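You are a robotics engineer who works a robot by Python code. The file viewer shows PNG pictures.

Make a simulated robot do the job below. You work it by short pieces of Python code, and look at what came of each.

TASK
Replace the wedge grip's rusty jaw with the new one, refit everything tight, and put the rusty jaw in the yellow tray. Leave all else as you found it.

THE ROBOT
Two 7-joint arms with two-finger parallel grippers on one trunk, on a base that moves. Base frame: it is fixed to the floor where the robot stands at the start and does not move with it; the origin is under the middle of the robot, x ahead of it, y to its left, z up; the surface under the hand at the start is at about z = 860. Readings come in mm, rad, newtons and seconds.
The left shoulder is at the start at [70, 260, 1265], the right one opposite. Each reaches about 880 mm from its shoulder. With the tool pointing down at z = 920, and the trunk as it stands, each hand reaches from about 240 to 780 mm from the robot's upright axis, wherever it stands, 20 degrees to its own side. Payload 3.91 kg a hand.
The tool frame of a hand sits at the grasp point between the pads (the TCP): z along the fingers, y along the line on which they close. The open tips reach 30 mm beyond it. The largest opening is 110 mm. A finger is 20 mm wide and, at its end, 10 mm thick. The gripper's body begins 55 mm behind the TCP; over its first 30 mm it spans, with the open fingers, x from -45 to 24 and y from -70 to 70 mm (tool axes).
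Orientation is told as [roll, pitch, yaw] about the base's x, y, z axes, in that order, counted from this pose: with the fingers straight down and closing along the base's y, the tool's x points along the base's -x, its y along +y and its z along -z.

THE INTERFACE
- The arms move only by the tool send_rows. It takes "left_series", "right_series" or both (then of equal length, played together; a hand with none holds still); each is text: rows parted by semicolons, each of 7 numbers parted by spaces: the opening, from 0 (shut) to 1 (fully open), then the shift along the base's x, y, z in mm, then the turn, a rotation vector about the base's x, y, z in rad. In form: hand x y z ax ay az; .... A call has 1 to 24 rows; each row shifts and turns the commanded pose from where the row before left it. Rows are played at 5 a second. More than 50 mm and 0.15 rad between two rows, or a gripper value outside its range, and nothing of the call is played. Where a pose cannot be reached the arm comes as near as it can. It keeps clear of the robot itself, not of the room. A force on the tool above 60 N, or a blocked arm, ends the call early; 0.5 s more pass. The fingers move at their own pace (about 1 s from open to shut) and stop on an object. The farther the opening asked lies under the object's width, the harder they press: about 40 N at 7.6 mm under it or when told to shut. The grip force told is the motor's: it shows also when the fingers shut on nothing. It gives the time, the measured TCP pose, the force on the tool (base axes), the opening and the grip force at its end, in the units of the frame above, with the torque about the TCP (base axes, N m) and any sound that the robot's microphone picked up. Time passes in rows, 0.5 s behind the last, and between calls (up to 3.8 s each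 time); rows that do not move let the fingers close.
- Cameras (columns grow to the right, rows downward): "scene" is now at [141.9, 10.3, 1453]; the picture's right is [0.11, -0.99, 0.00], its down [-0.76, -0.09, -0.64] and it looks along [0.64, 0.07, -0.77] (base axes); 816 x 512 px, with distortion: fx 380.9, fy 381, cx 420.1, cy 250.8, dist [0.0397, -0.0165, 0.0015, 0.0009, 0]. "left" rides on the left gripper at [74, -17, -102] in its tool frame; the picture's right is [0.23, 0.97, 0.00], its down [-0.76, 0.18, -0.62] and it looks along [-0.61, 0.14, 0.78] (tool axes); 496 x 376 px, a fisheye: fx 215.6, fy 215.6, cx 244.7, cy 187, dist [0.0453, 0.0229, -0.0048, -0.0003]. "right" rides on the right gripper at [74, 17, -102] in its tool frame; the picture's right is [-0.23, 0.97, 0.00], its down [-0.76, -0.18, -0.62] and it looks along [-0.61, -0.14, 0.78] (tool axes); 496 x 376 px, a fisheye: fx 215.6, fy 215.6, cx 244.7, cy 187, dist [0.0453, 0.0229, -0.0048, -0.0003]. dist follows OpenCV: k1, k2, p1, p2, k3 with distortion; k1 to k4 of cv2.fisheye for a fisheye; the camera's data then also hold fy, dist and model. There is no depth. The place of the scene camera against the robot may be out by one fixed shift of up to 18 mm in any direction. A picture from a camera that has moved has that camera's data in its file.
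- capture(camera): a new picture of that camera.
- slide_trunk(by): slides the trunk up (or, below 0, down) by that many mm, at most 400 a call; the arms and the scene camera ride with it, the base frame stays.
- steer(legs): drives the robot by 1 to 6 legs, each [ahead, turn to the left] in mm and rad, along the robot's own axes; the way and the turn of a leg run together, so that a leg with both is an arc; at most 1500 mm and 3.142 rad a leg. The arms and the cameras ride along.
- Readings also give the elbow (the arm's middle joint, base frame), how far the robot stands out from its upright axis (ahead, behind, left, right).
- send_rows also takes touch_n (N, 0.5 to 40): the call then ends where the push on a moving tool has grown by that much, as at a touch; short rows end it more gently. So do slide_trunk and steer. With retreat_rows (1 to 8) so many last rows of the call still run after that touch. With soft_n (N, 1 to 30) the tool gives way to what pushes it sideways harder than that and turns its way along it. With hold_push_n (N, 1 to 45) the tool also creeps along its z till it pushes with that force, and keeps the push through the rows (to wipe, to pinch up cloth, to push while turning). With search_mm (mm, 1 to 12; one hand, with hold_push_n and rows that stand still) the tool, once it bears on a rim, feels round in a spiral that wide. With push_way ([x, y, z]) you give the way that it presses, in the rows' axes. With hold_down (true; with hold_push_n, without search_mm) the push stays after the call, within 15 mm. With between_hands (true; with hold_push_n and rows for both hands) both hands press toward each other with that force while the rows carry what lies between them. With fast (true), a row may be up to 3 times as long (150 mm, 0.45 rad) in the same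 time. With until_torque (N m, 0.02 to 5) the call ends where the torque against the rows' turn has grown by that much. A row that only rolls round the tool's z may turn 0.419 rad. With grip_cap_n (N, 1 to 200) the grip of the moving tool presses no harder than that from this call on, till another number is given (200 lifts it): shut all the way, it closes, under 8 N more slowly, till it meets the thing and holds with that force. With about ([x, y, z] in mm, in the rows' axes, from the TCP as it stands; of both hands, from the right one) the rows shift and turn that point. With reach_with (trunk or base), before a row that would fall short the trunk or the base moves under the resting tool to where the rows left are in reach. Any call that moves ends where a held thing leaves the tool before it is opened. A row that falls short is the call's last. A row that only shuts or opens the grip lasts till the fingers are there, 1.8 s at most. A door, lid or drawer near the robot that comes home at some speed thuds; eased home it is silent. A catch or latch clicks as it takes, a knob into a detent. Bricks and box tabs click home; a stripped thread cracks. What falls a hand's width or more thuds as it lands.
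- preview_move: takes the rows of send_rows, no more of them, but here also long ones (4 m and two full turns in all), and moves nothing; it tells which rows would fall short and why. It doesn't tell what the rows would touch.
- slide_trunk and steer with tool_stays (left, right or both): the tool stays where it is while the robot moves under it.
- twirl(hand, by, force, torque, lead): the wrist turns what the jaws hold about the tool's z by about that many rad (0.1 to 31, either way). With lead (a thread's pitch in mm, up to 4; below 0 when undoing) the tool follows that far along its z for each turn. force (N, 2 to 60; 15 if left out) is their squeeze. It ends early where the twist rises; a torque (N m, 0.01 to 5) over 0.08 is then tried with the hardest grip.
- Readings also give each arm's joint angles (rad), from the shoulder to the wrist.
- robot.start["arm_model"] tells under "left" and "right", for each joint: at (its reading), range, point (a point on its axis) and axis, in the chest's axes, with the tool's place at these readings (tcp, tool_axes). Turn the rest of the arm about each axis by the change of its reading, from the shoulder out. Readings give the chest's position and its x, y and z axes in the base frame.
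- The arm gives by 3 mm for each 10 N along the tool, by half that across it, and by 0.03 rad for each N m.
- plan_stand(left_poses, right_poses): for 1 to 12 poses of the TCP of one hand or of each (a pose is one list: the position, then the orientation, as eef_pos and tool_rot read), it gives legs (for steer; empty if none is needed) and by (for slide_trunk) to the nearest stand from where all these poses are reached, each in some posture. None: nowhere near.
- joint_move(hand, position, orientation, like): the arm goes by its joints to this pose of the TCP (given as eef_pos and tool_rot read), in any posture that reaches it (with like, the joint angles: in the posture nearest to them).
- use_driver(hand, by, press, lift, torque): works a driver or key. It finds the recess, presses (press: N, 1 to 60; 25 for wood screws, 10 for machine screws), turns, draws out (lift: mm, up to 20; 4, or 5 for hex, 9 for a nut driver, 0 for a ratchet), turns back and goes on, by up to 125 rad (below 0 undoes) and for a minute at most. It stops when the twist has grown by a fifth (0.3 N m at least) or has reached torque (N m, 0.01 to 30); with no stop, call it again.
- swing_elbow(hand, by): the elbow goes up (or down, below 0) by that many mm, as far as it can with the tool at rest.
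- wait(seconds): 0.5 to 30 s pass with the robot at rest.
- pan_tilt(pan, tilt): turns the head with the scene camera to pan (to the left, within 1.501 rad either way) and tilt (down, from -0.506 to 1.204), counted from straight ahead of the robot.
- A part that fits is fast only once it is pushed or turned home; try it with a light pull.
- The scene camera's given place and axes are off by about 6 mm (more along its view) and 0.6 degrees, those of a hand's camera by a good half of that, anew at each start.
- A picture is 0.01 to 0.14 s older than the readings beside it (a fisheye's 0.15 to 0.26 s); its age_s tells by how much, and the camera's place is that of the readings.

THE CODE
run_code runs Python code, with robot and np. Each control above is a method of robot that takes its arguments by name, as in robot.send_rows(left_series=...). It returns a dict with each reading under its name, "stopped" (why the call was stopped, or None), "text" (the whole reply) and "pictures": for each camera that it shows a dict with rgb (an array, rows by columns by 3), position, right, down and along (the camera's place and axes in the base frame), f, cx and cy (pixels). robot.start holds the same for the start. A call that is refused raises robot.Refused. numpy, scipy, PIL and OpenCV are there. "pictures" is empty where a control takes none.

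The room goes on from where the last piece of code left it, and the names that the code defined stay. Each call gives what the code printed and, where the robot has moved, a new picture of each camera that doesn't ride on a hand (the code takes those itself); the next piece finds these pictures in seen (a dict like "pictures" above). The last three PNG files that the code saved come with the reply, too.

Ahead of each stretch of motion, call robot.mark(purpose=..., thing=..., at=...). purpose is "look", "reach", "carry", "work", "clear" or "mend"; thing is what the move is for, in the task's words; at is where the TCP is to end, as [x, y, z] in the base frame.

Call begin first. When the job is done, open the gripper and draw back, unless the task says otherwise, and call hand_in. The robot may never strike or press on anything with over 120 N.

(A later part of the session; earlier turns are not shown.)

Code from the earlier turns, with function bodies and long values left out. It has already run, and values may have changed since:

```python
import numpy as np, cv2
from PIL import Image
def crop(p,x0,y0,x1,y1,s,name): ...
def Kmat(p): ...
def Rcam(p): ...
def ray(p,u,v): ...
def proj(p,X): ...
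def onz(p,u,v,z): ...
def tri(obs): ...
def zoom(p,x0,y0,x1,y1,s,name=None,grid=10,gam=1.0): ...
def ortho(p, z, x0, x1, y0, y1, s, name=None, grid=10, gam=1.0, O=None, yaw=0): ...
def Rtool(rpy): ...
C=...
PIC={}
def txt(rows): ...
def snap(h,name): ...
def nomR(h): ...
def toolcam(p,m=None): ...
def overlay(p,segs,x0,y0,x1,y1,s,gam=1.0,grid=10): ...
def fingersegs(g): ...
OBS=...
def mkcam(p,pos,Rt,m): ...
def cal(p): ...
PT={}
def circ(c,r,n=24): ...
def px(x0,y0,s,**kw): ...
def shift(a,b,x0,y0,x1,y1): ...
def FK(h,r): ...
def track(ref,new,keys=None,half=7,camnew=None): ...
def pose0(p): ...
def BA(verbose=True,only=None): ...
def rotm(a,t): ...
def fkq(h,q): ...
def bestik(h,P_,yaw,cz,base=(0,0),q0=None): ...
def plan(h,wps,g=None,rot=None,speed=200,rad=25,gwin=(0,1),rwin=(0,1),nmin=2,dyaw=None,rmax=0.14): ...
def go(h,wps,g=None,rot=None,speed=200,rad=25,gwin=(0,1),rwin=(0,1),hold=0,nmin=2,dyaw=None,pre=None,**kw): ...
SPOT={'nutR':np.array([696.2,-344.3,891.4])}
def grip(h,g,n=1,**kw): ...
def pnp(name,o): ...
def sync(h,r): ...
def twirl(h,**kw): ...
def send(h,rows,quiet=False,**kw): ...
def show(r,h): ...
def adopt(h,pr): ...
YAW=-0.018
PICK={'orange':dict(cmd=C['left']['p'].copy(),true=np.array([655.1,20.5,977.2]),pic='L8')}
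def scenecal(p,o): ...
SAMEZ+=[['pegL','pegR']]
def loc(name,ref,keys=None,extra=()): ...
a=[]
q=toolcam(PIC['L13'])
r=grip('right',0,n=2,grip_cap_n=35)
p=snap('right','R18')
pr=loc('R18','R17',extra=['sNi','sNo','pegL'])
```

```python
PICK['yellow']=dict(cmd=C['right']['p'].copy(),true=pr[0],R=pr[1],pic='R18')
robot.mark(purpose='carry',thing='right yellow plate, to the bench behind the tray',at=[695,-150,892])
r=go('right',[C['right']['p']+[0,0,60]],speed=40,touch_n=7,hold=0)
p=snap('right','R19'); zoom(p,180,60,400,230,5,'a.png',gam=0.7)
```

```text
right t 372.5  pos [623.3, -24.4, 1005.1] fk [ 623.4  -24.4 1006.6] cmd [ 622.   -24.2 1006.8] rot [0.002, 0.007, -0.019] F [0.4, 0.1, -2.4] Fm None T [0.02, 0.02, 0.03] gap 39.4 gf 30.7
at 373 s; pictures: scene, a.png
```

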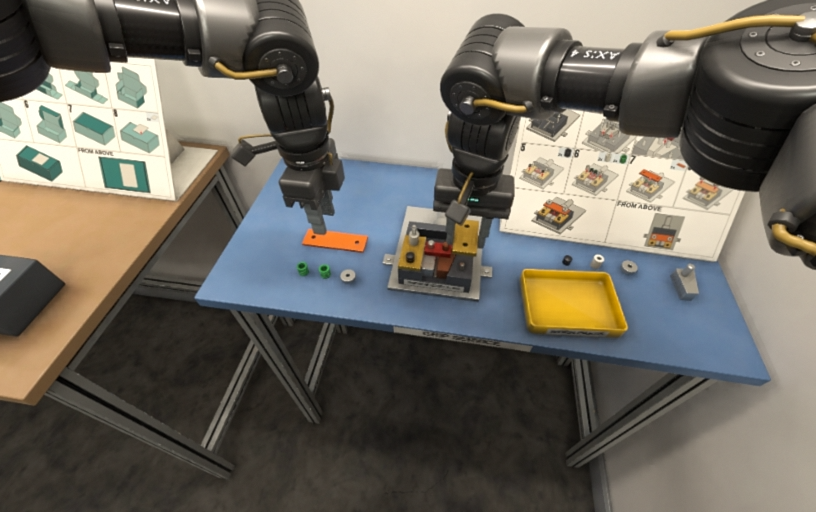

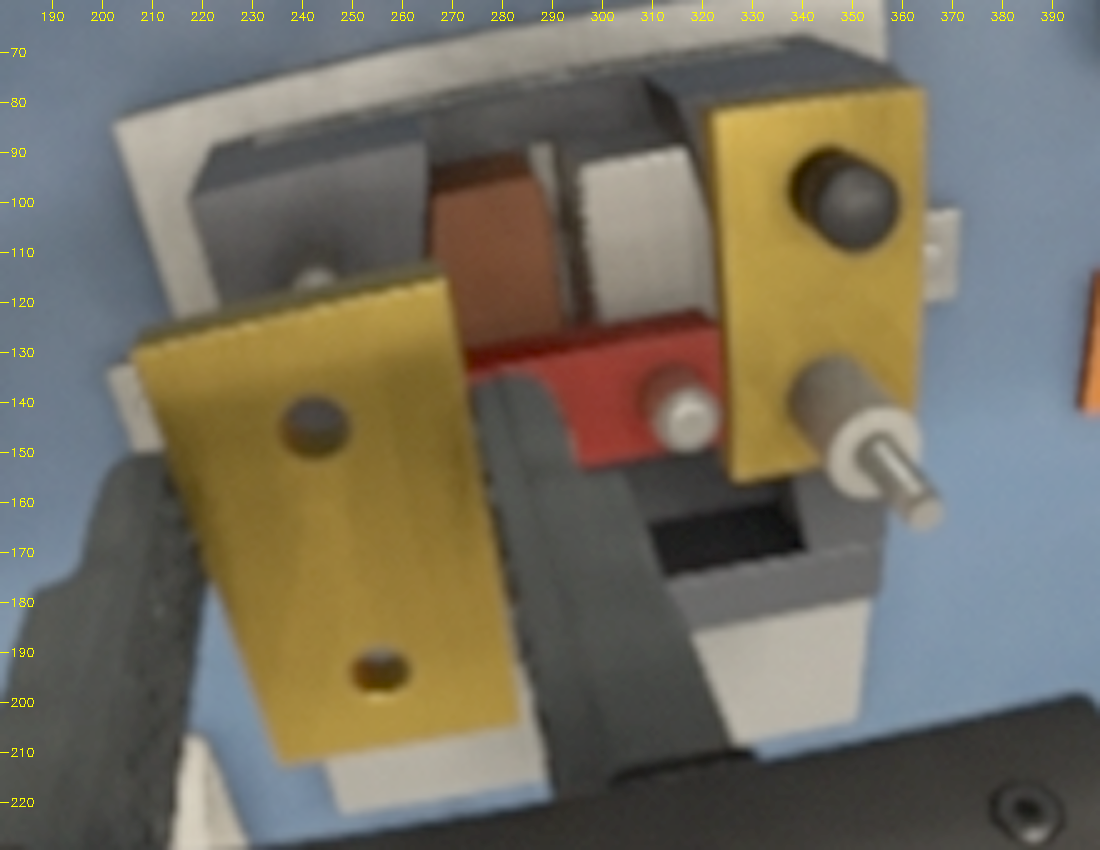

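```python
r=go('right',[[628,-45,1012],[695,-150,1000],[695,-150,902]],rad=[10,45],speed=170)
r=go('right',[[695,-150,887]],speed=20,touch_n=3.0)
p=snap('right','R20'); zoom(p,120,60,400,230,4,'a.png',gam=0.8)
if r['stopped']:
    SPOT['yellow']=C['right']['p'].copy()
    robot.mark(purpose='clear',thing='right yellow plate',at=[665,-165,1015])
    grip('right',50,quiet=True)
    r=go('right',[[695,-150,970],[665,-165,1015]],rad=30,hold=2)
    p=snap('right','R21'); zoom(p,200,10,450,200,5,'b.png',gam=0.8)
    robot.mark(purpose='reach',thing='red link',at=[647.5,21,946])
    r=go('left',[[647,40,1020],[647.5,21,992]],rad=18,hold=2)
    p=snap('left','L18'); zoom(p,140,20,350,230,6,'c.png',gam=0.8)
    pr=loc('L18','L11',extra=['sNi'])
```

```text
right t 375.1  pos [696.5, -149.3, 900.4] fk [ 696.1 -149.6  902. ] cmd [ 695. -150.  902.] rot [0.002, 0.007, -0.019] F [-0.2, 0.0, -2.0] Fm None T [0.0, 0.02, 0.03] gap 39.4 gf 31.1
right t 376.8 STOP stopped in row 6 (right hand): the force on the tool changed by as much as was asked; the  pos [696.4, -151.1, 891.6] fk [ 695.8 -149.7  891.5] cmd [ 695.  -150.   891.5] rot [0.003, 0.006, -0.02] F [0.3, 0.8, -2.4] Fm None T [-0.01, 0.02, -0.01] gap 39.4 gf 30.7
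right t 379.4  pos [666.7, -165.5, 1013.0] fk [ 665.7 -165.3 1014.2] cmd [ 665. -165. 1015.] rot [0.0, 0.006, -0.019] F [-0.3, -0.2, -0.6] Fm [-0.56, 0.12, 0.21] T [0.01, 0.01, -0.02] gap 50.4 gf 0.0
left t 381.5  pos [649.2, 20.4, 991.7] fk [649.1  21.6 993.6] cmd [647.5  21.  992. ] rot [-0.001, 0.0, -1.591] F [-1.0, 1.1, 0.1] Fm [0.47, -0.26, 0.02] T [0.01, -0.02, 0.0] gap 33.8 gf 0.0
pnp L18 5 tcp [648.4  21.7 994.2] rot [ 4.0000e-04 -1.0000e-03 -1.5919e+00] cmd [647.5  21.  992. ] rms 0.33
at 382 s; pictures: scene, a.png, b.png, c.png
```

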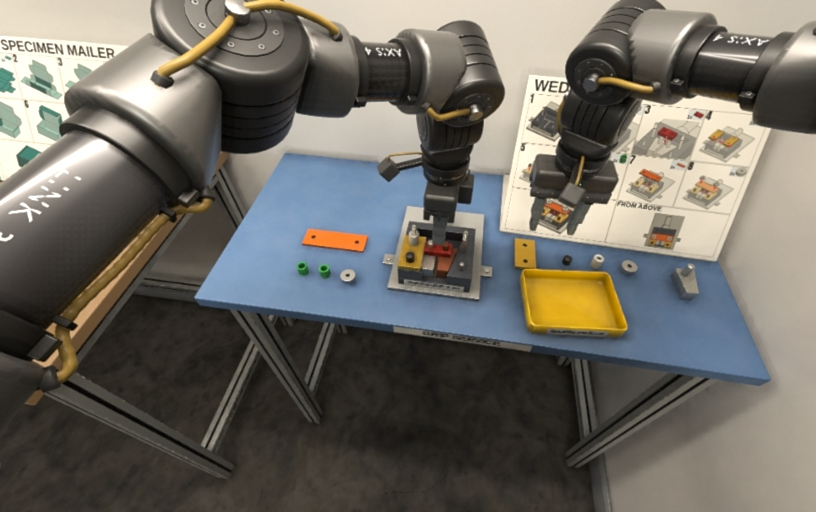

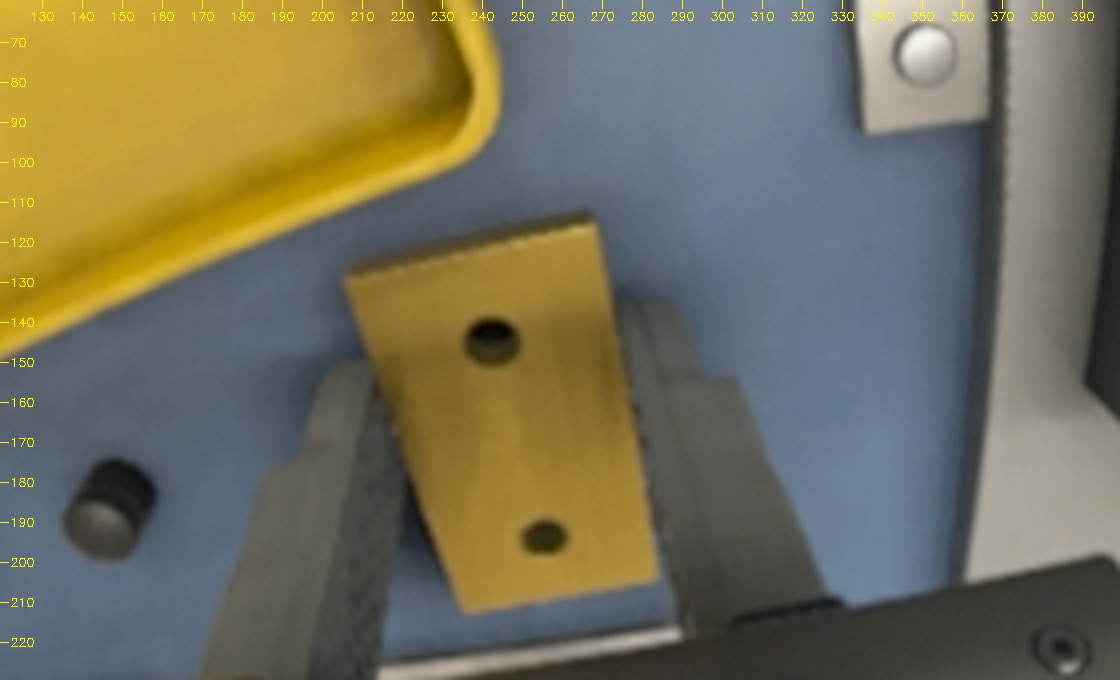

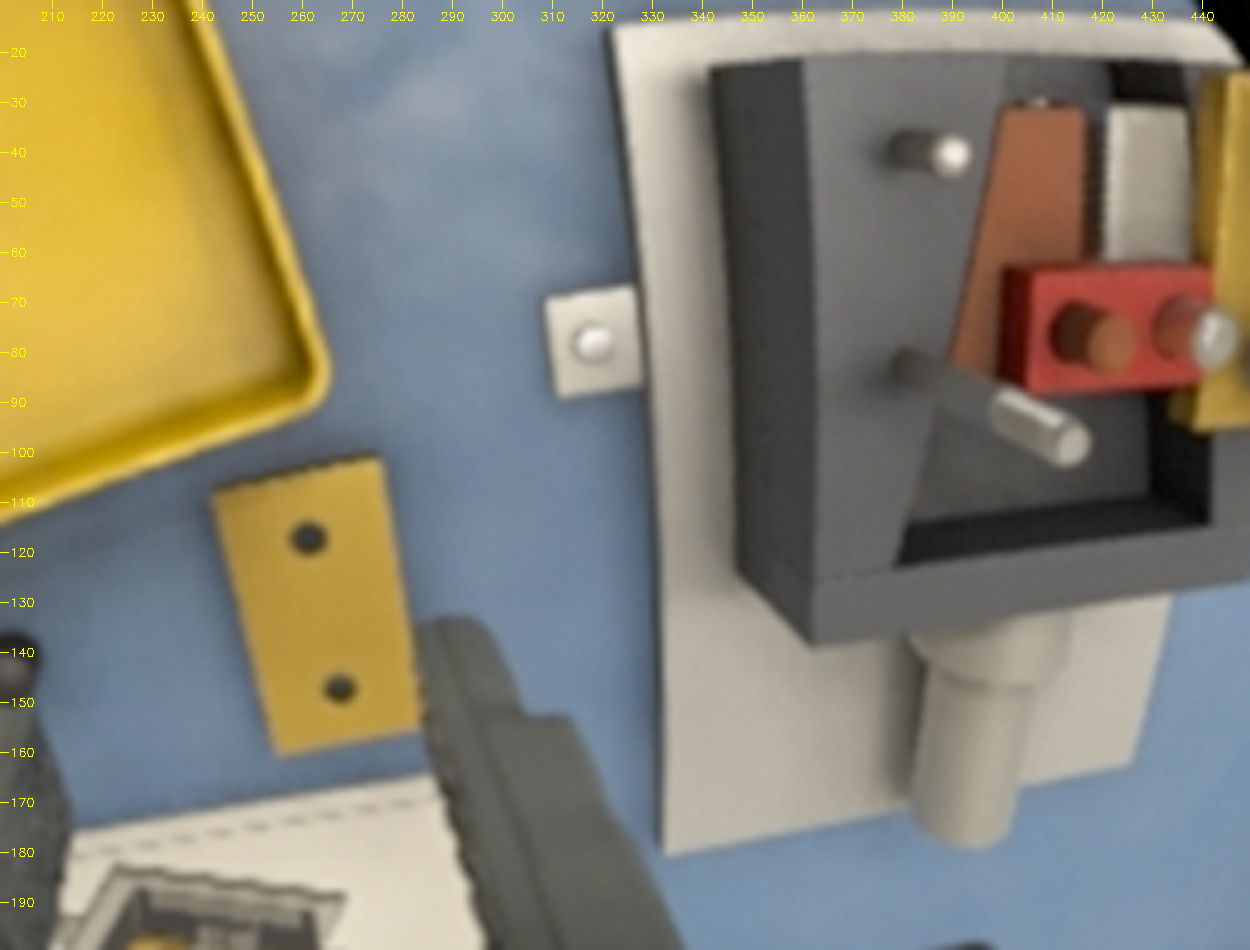

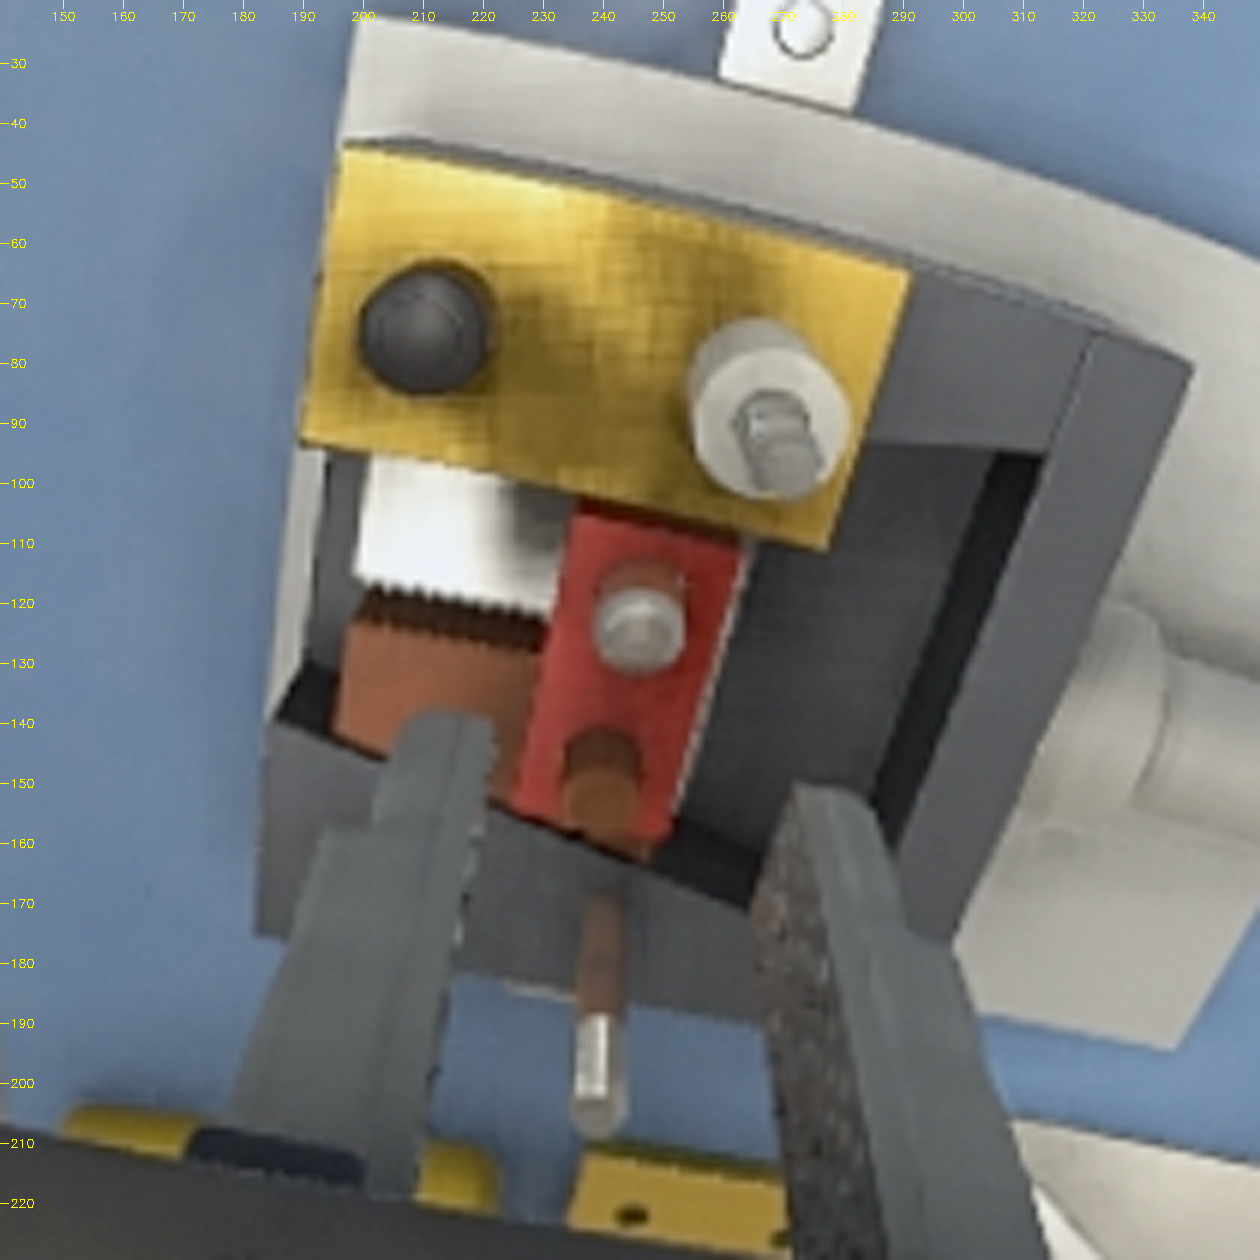

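```python
OBS['L18']=px(140,20,6,nutL=(789,467),studR=(598,1113),capL=(422,335),tabL=(803,28),bFR=(1175,1050),yLo=(343,148),yLi=(301,441),sNi=(353,575),hFL=(1195,368),spL=(770,421),pegL=(639,629),pegR=(600,802),yLfo=(912,272),yLfi=(828,551),rN=(578,510),rF=(747,545),rNR=(515,810),rFR=(668,836),ruNi=(346,622),ruNo=(332,733))
OBS['R21']=px(200,10,5,studR=(1072,443),pinR=(952,156),tabR=(593,342),bNR=(613,30),bFR=(664,856),bFL=(1131,765),hFR=(814,646),pegR=(1110,341),pegL=(1212,338),rNR=(1031,267),rFR=(1029,393),ruNo=(1001,108),ruNi=(1083,108),sNi=(1109,107),sNo=(1185,108),yLfi=(1197,431))
OBS['R18']=px(180,60,5,capL=(1046,352),pinR=(311,453),bNR=(54,192),bNL=(1027,18),yRo=(134,353),yRi=(444,279),yLi=(858,209),sNi=(671,272),sNo=(808,249),spL=(1031,658),pegL=(798,615),yLfi=(839,670),yRfi=(526,724),yRfo=(283,766))
SAMEZ[-2]=['rN','rF','rNR','rFR']; print(SAMEZ)
BA(only=['nutL','studR','pinR','capR','pegL','pegR','rN','rF','rNR','rFR','yLi','yRi','yRo','yRfo','sNi','sNo','ruNi','ruNo','hFR','bNR','tabR'])
pr=pnp('L18',{k:v for k,v in OBS['L18'].items() if k in PT})
print(onz(cal('R21'),*px(200,10,5,a=(950,368))['a'],PT['ruNo'][2]))
```

```text
[['nutR', 'nutL', 'studR'], ['capR', 'capL'], ['bNR', 'bNL', 'bFR', 'bFL'], ['yRo', 'yRi', 'yLi', 'yLo', 'yLfo', 'yLfi', 'yRfi'], ['oNR', 'oNL'], ['tabR', 'tabL'], ['sNi', 'sNo', 'ruNi', 'ruNo'], ['oFR', 'oFL'], ['hFR', 'hFL'], ['spL', 'spR'], ['rN', 'rF', 'rNR', 'rFR'], ['pegL', 'pegR']]
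cost 209.02754251304816 886
L [ 1.38  0.25 -1.49] [-0.0022 -0.004  -0.0003] R [-1.41 -0.78  2.35] [-0.0015 -0.0005 -0.0067] [ 1.57  0.4   9.44 29.96]
R2 [ 0.47 -0.52 -1.59] [-0.001   0.0005  0.0001]
R1 [ 0.86  1.33 -0.24] [-0.0007  0.0001 -0.0008]
R0 [0.19 0.11 0.1 ] [ 0.0008 -0.     -0.0016]
L0 [ 0.33 -0.29  0.57] [-0.0008 -0.0015  0.0007]
R3 [-0.05 -0.33  0.78] [ 0.0004 -0.0003 -0.0001]
R3b [ 0.03 -0.17 -0.36] [-0.0002 -0.0006 -0.0003]
R5 [ 0.34  0.25 -0.45] [-0.0003 -0.0007 -0.0016]
R6 [ 0.09 -0.49  0.21] [-0.0003 -0.0012  0.0011]
L2 [-0.14 -0.23 -0.49] [ 0.0001  0.0013 -0.0002]
L1 [-0.22  0.33  0.17] [ 0.0009 -0.0001 -0.0003]
L3 [-0.1  -0.15 -0.37] [-0.0002  0.0002  0.0005]
L7 [-0.71  0.55 -0.94] [0.0013 0.0014 0.0027]
L11 [-0.1  -0.21  0.39] [ 0.0006  0.0002 -0.0002]
L12 [ 0.02 -0.04 -0.52] [ 0.0009  0.0001 -0.0016]
L15 [-0.22  0.01 -0.18] [-0.0012 -0.0009 -0.0005]
R9 [-0.34 -0.14  0.42] [0.     0.0012 0.0014]
R17 [-0.49  0.37  0.57] [ 0.0002 -0.002  -0.0003]
L18 [0.26 0.32 1.81] [-0.0003  0.0001 -0.0013]
R21 [0.52 0.05 0.13] [ 0.0003  0.0002 -0.0007]
R18 [ 0.52 -0.41 -0.35] [-0.0006  0.0009  0.001 ]
bNR [584.  -62.8 867.5] [0.3 0.3 0.7]
capR [611.8 -24.1 935.8] [0.2 0.2 0.7]
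hFR [714.6 -45.5 913.1] [0.3 0.3 0.7]
nutL [655.6  67.  966. ] [0.2 0.2 0.6]
pegL [647.3  34.3 936. ] [0.2 0.2 0.7]
pegR [646.7   7.4 935.8] [0.3 0.3 0.7]
pinR [612.  -24.5 929.1] [0.3 0.3 0.8]
rF [659.5  45.1 924. ] [0.3 0.3 0.8]
rFR [659.5  -2.7 924.1] [0.3 0.3 0.7]
rN [636.2  45.  924. ] [0.3 0.3 0.8]
rNR [635.   -2.9 923.9] [0.3 0.3 0.7]
ruNi [605.1  17.7 912.3] [0.3 0.3 0.7]
ruNo [604.9  -1.2 912.2] [0.3 0.3 0.7]
sNi [605.3  25.6 912.1] [0.2 0.2 0.7]
sNo [605.4  45.2 912.2] [0.2 0.2 0.7]
studR [654.  -24.8 965.8] [0.2 0.2 0.6]
tabR [652.6 -76.3 863.4] [0.3 0.3 0.8]
yLi [597.5  48.1 922. ] [0.2 0.2 0.7]
yRfo [669.5 -44.5 922.3] [1.  0.5 1.5]
yRi [596.5  -3.9 922.1] [0.2 0.2 0.7]
yRo [596.2 -43.6 922.2] [0.2 0.2 0.7]
R5 {'oFR': [0.2, 1.0]}
L2 {'ruNi': [-0.8, 1.1], 'ruNo': [-1.0, 0.3]}
L1 {'yRi': [-1.1, -0.0]}
L11 {'nutL': [-0.1, 1.3]}
L12 {'sNi': [0.1, -1.3]}
L15 {'yRfi': [0.4, 1.1]}
R17 {'hFL': [-0.1, 1.1]}
[[0.1, 0.3], [0.3, 0.1], [0.0, -0.3], [-0.1, 0.1], [-0.1, -0.1], [0.1, -0.2], [-0.2, -0.4], [0.1, 0.1], [-0.2, 0.5], [0.3, 0.1], [-0.3, 0.6], [0.3, 0.4], [0.0, -0.4], [0.2, -0.9]]
pnp L18 20 tcp [648.5  21.2 994. ] rot [-1.0000e-03 -8.0000e-04 -1.5915e+00] cmd [647.5  21.  992. ] rms 0.28
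[655.9487073  -13.83675368 912.23892134]
at 382 s; pictures: none, as the robot has not moved
```

```python
adopt('left',pr)
r=go('left',[[647.3,21.1,947.3]],rot=[0,0,YAW-np.pi/2],g=31,speed=80)
r=grip('left',0,n=2,grip_cap_n=20)
p=snap('left','L19'); zoom(p,140,40,350,230,5,'a.png',gam=0.8)
pr=loc('L19','L18',extra=['sNi','ruNi','ruNo'])
PICK['red']=dict(cmd=C['left']['p'].copy(),true=pr[0],R=pr[1],pic='L19')
if 21<r['left_finger_gap']<25 and np.linalg.norm(r['left_mean force'])<4:
    robot.mark(purpose='carry',thing='red link, held aside while the jaw is changed',at=[640,175,1020])
    r=go('left',[C['left']['p']+[0,0,32]],speed=30,touch_n=5,hold=1)
    p=snap('left','L20'); zoom(p,140,40,350,230,5,'b.png',gam=0.8)
    pr=loc('L20','L18')
```

```text
left t 382.9  pos [648.4, 20.0, 947.0] fk [646.8  21.3 947.4] cmd [647.3  21.1 947.3] rot [0.006, 0.002, -1.593] F [0.1, 0.3, -0.2] Fm None T [0.0, -0.02, -0.02] gap 31.3 gf 0.1
left t 383.8  pos [648.7, 19.8, 946.8] fk [647.1  21.  947.6] cmd [647.3  21.1 947.3] rot [0.004, 0.002, -1.593] F [0.3, 0.0, 1.1] Fm [-0.17, -0.06, 0.27] T [0.01, 0.01, -0.01] gap 23.7 gf 20.0
pnp L19 10 tcp [646.7  20.1 947.1] rot [ 1.7000e-03  5.0000e-04 -1.5922e+00] cmd [647.3  21.1 947.3] rms 0.51
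left t 386.1  pos [647.0, 21.0, 977.2] fk [647.1  21.6 979. ] cmd [647.3  21.1 979.3] rot [0.004, 0.002, -1.593] F [0.3, 0.0, 0.0] Fm None T [0.02, -0.02, -0.02] gap 23.7 gf 19.8
pnp L20 8 tcp [646.5  20.5 978.2] rot [ 2.2000e-03  1.0000e-04 -1.5918e+00] cmd [647.3  21.1 979.3] rms 0.21
at 386 s; pictures: scene, a.png, b.png
```

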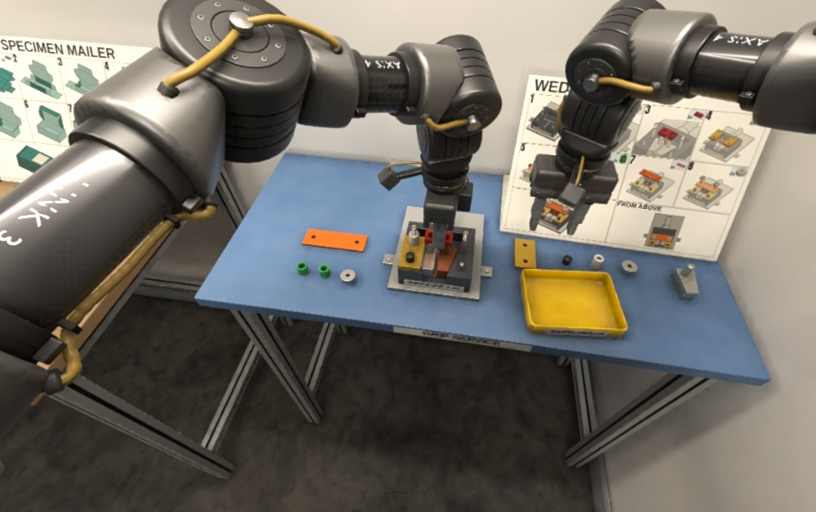

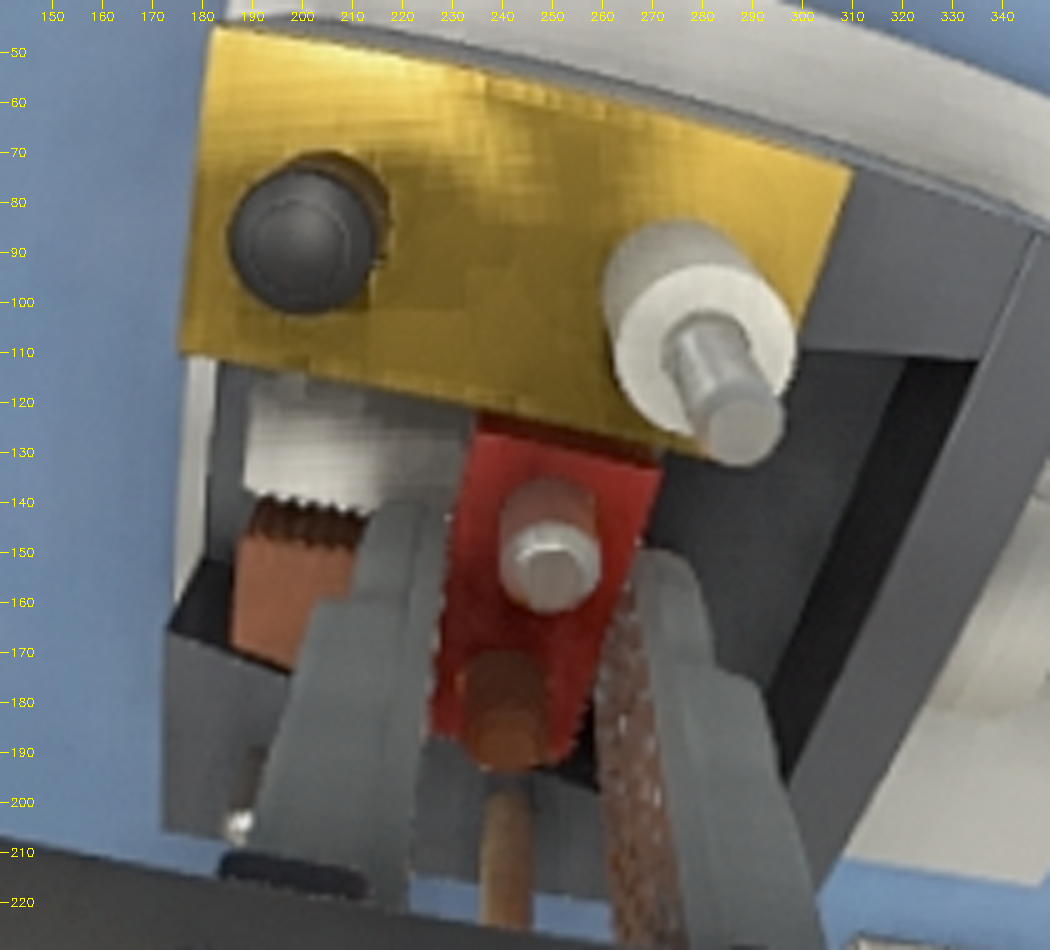

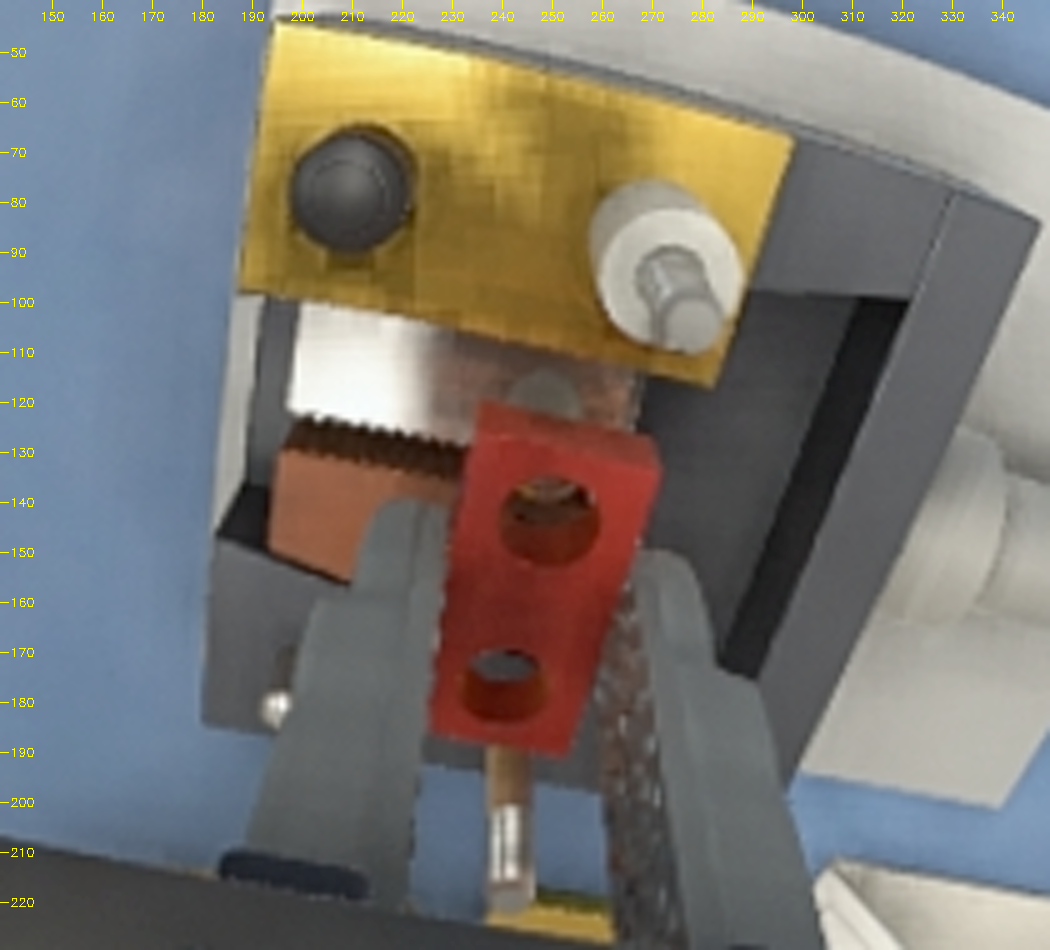

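```python
r=go('left',[[647,22,1022],[635,195,1025]],rad=22,quiet=True)
robot.mark(purpose='reach',thing='rusty jaw',at=[646.7,7.4,947])
r=go('right',[[647,-5,1022],[646.7,7.4,992]],g=19,rad=16,hold=2,gwin=(0,0.7))
print(r['right_joint angles'])
p=snap('right','R22'); zoom(p,140,20,350,220,6,'a.png',gam=0.7)
pr=loc('R22','R9',extra=['sNi','sNo'])
```

```text
right t 390.0  pos [647.4, 7.7, 990.7] fk [646.4   8.7 992. ] cmd [646.7   7.4 992. ] rot [0.001, 0.008, -0.019] F [0.2, 0.0, 0.6] Fm [0.27, 0.25, -0.65] T [-0.02, -0.04, 0.03] gap 18.6 gf 0.0
[1.712, -0.215, -2.037, 0.866, -1.272, 0.431, 2.704]
pnp R22 8 tcp [647.4   7.6 990. ] rot [-0.0001  0.0066 -0.019 ] cmd [646.7   7.4 992. ] rms 0.52
at 390 s; pictures: scene, a.png
```

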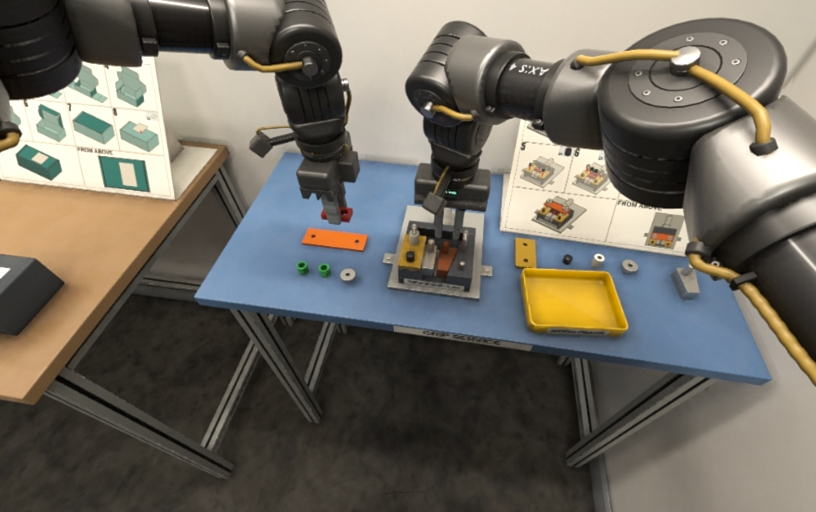

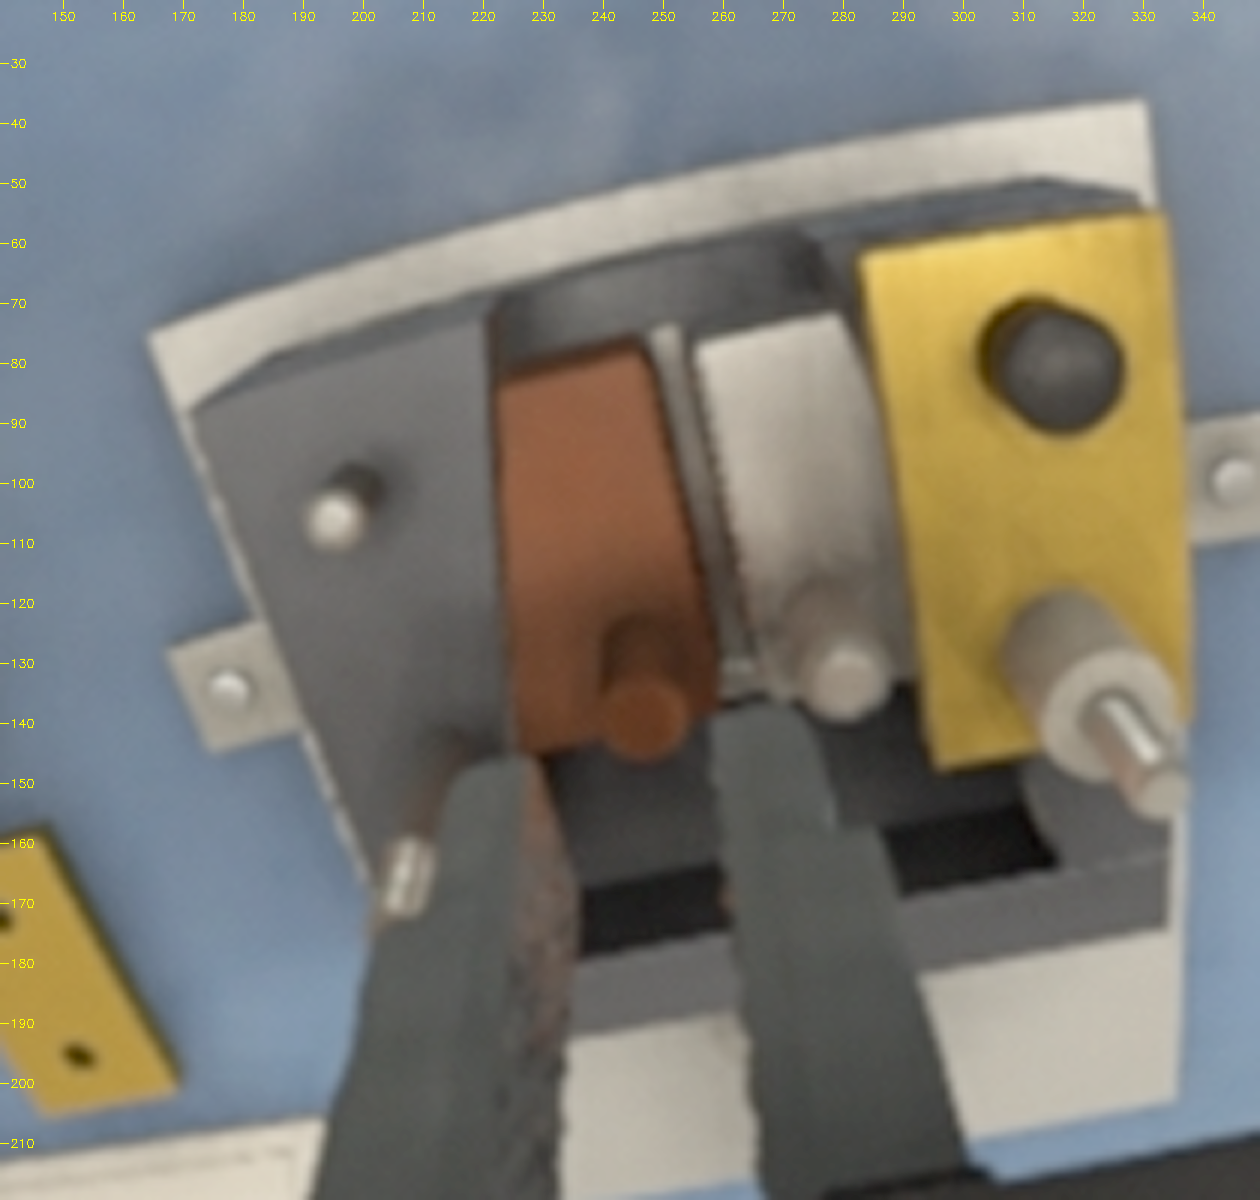

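```python
def onplane(p,u,v,ax,val):
    d=ray(p,u,v); o=np.array(p['position'],float); return o+d*(val-o[ax])/d[ax]
q=toolcam(PIC['R22']); g=18.6+0.4
for uv in [(448,790),(420,880),(372,935),(360,1020),(310,1198),(835,828),(878,830),(920,975),(968,1165),(795,712)]:
    X=onplane(q,140+uv[0]/6-.5,20+uv[1]/6-.5,0,9.5); print(uv,np.round(X,1),'thick',round(abs(X[1])-g/2,1))
q=toolcam(PIC['R3b']); g=40.3
for uv in [(250,270),(210,430),(135,468),(85,640),(20,795),(1010,280),(1075,285),(1150,455),(1245,700)]:
    X=onplane(q,170+uv[0]/8-.5,120+uv[1]/8-.5,0,9.5); print(uv,np.round(X,1),'thick',round(abs(X[1])-g/2,1))
OBS['R22']=px(140,20,6,nutL=(1163,792),capL=(1066,375),pinR=(334,521),tabR=(229,688),tabL=(1234,478),bNR=(146,339),bNL=(1145,99),bFL=(1178,1101),yLi=(861,259),yLo=(1166,212),sNi=(697,344),sNo=(838,313),hFL=(1169,930),spL=(1110,715),pegL=(846,681),pegR=(644,722),yLfi=(936,773),ruNi=(643,351),ruNo=(499,386))
pr=pnp('R22',OBS['R22']); q=cal('R22')
for k,v in px(140,20,6,ruFo=(519,757),ruNi=(643,351),ruNo=(499,386),ruIn=(715,640),wallN=(486,318),wallF=(508,700),sIn=(752,620)).items(): print(k,np.round(onz(q,*v,912.3),1))
print(np.round(onz(q,*OBS['R22']['pegR'],936),1),np.round(onz(q,*OBS['R22']['pegL'],936),1))
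a=ortho(q,912.3,590,680,-35,60,10,grid=5,gam=0.7); Image.fromarray(a).save('a.png')
```

```text
(448, 790) [  9.5 -20.1  26.9] thick 10.6
(420, 880) [  9.5 -20.7   8.6] thick 11.2
(372, 935) [  9.5 -24.5   0.4] thick 15.0
(360, 1020) [  9.5 -23.4 -12.9] thick 13.9
(310, 1198) [  9.5 -23.9 -34.1] thick 14.4
(835, 828) [ 9.5 20.3  2.8] thick 10.8
(878, 830) [ 9.5 24.1  1. ] thick 14.6
(920, 975) [  9.5  24.1 -20.8] thick 14.6
(968, 1165) [  9.5  23.8 -41.3] thick 14.3
(795, 712) [ 9.5 19.3 28. ] thick 9.8
(250, 270) [  9.5 -30.   28.5] thick 9.9
(210, 430) [  9.5 -28.8   3.9] thick 8.7
(135, 468) [  9.5 -34.3   0.9] thick 14.1
(85, 640) [  9.5 -33.5 -18.3] thick 13.3
(20, 795) [  9.5 -34.5 -31.9] thick 14.3
(1010, 280) [ 9.5 30.   2.6] thick 9.8
(1075, 285) [ 9.5 34.1  0.4] thick 13.9
(1150, 455) [  9.5  34.2 -19.5] thick 14.0
(1245, 700) [  9.5  34.  -40.2] thick 13.8
pnp R22 19 tcp [647.    7.3 990.6] rot [ 0.0021  0.005  -0.0196] cmd [646.7   7.4 992. ] rms 0.44
ruFo [659.3 -15.1 912.3]
ruNi [604.5  18.6 912.3]
ruNo [604.1  -1.2 912.3]
ruIn [648.   18.4 912.3]
wallN [ 5.947e+02 -2.000e-01  9.123e+02]
wallF [649.6 -13.8 912.3]
sIn [646.2  24.3 912.3]
[647.4   7.6 936. ] [647.9  34.6 936. ]
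at 390 s; pictures: a.png
```

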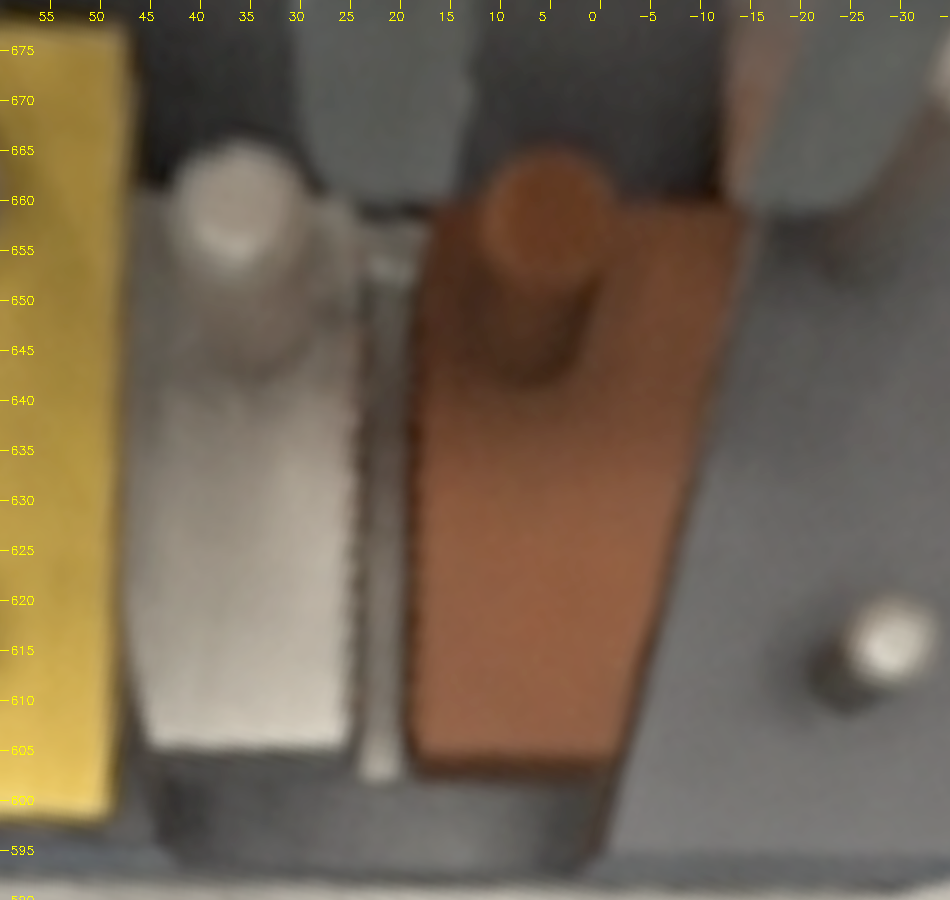

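```python
adopt('right',pr)
r=go('right',[[647.1,6.8,975],[647.1,6.8,947.5]],rot=[0,0,YAW],speed=70,rad=5)
r=send('right',[np.r_[0,0,0.7,0,0,0,0],np.r_[0,np.zeros(6)],np.r_[0,np.zeros(6)],np.r_[0,np.zeros(6)]],grip_cap_n=200)
p=snap('right','R23'); zoom(p,140,20,350,220,6,'a.png',gam=0.7)
pr=loc('R23','R22',extra=['sNi','sNo','pinR'])
```

```text
right t 391.3  pos [647.1, 6.5, 947.6] fk [647.1   7.3 949.3] cmd [647.1   6.8 947.5] rot [0.005, 0.001, -0.019] F [0.1, 0.0, 0.3] Fm None T [0.01, -0.07, 0.05] gap 18.6 gf 0.0
right t 393.3  pos [648.3, 7.1, 947.3] fk [648.6   7.1 947.5] cmd [647.1   7.5 947.5] rot [0.003, 0.002, -0.015] F [-0.6, 0.1, 0.5] Fm [0.04, -0.2, -0.22] T [-0.04, 0.0, 0.02] gap 11.2 gf 40.1
pnp R23 8 tcp [647.5   6.7 947.2] rot [ 0.0038  0.0006 -0.0168] cmd [647.1   7.5 947.5] rms 0.43
at 393 s; pictures: scene, a.png
```

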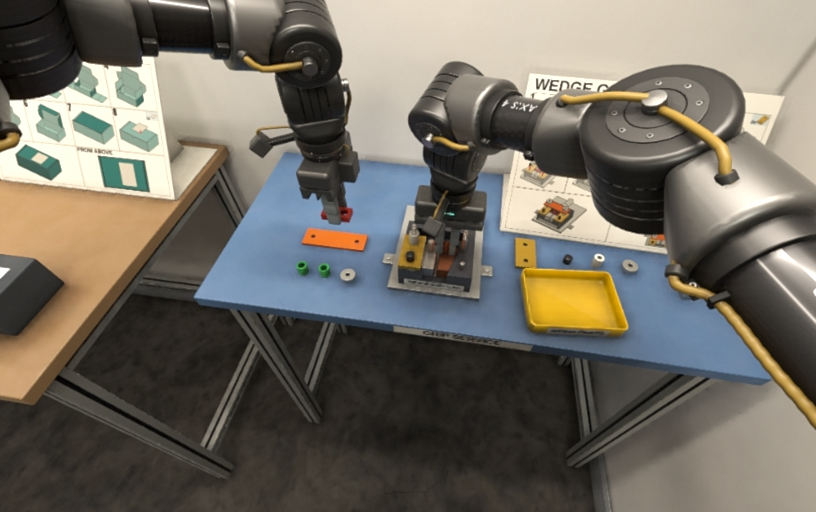

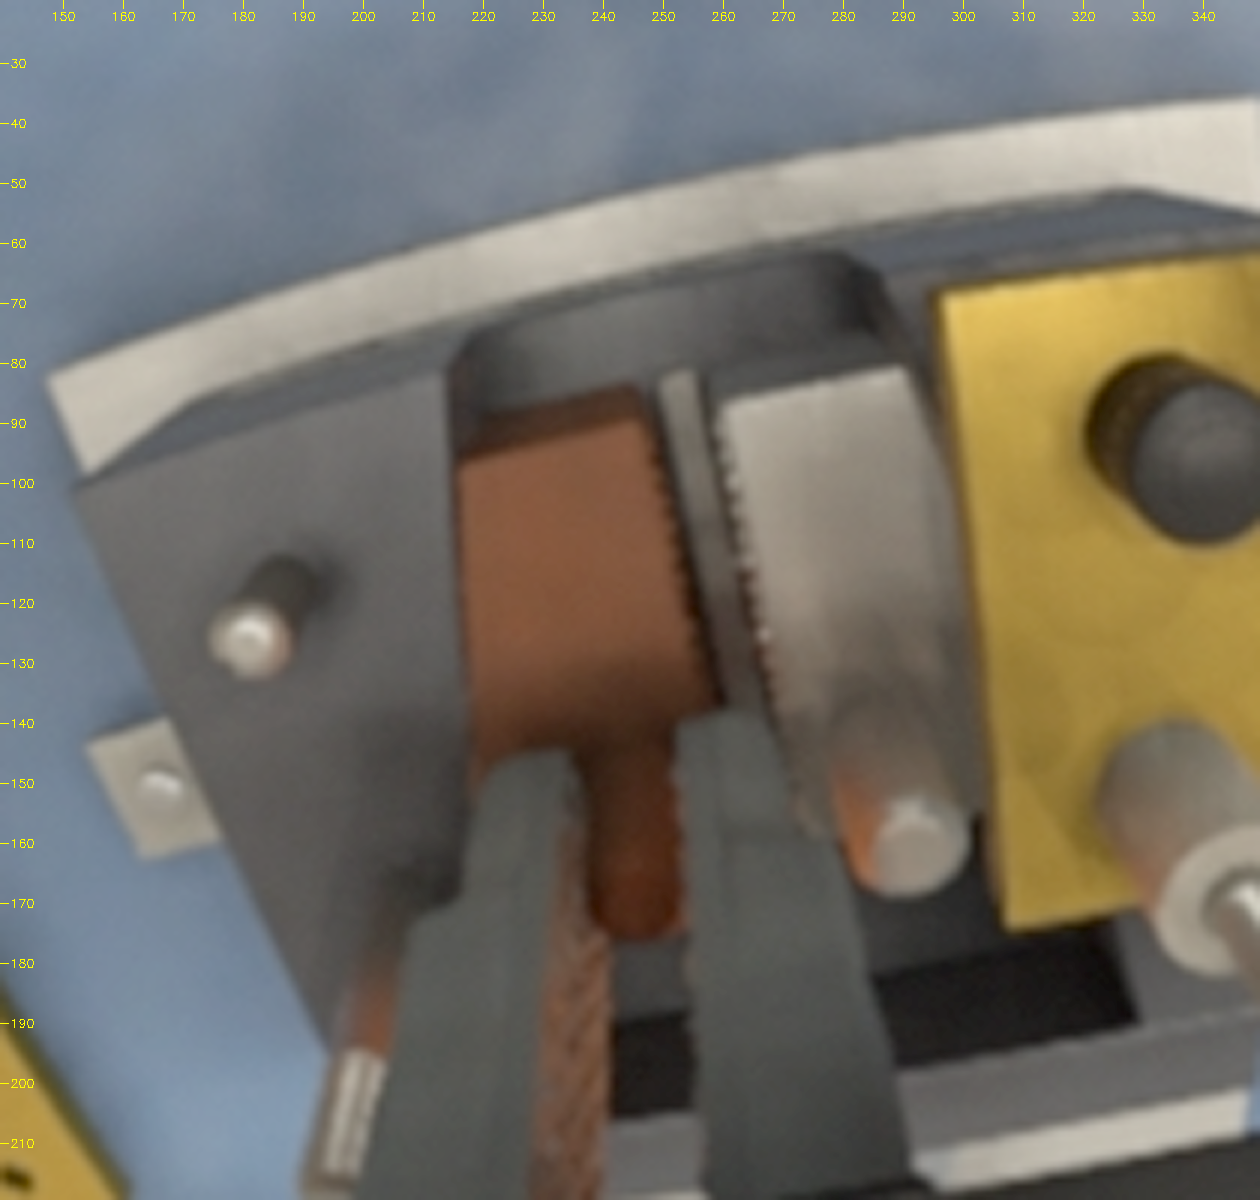

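```python
PICK['jaw']=dict(cmd=C['right']['p'].copy(),true=pr[0],R=pr[1],pic='R23')
robot.mark(purpose='carry',thing='rusty jaw, to the yellow tray',at=[612,-220,918])
r=go('right',[C['right']['p']+[0,0,32]],speed=30,touch_n=8,hold=1)
p=snap('right','R24'); zoom(p,140,20,350,220,6,'a.png',gam=0.7)
pr=loc('R24','R22',extra=['sNi','sNo','pinR'])
```

```text
right t 395.4  pos [649.0, 8.3, 980.2] fk [648.5   7.1 981. ] cmd [647.1   7.5 979.5] rot [0.003, 0.0, -0.015] F [0.5, -0.4, -4.1] Fm None T [-0.02, -0.02, 0.01] gap 11.2 gf 39.7
pnp R24 14 tcp [646.8   6.8 979.7] rot [ 0.0044 -0.0041 -0.0166] cmd [647.1   7.5 979.5] rms 0.38
at 395 s; pictures: scene, a.png
```

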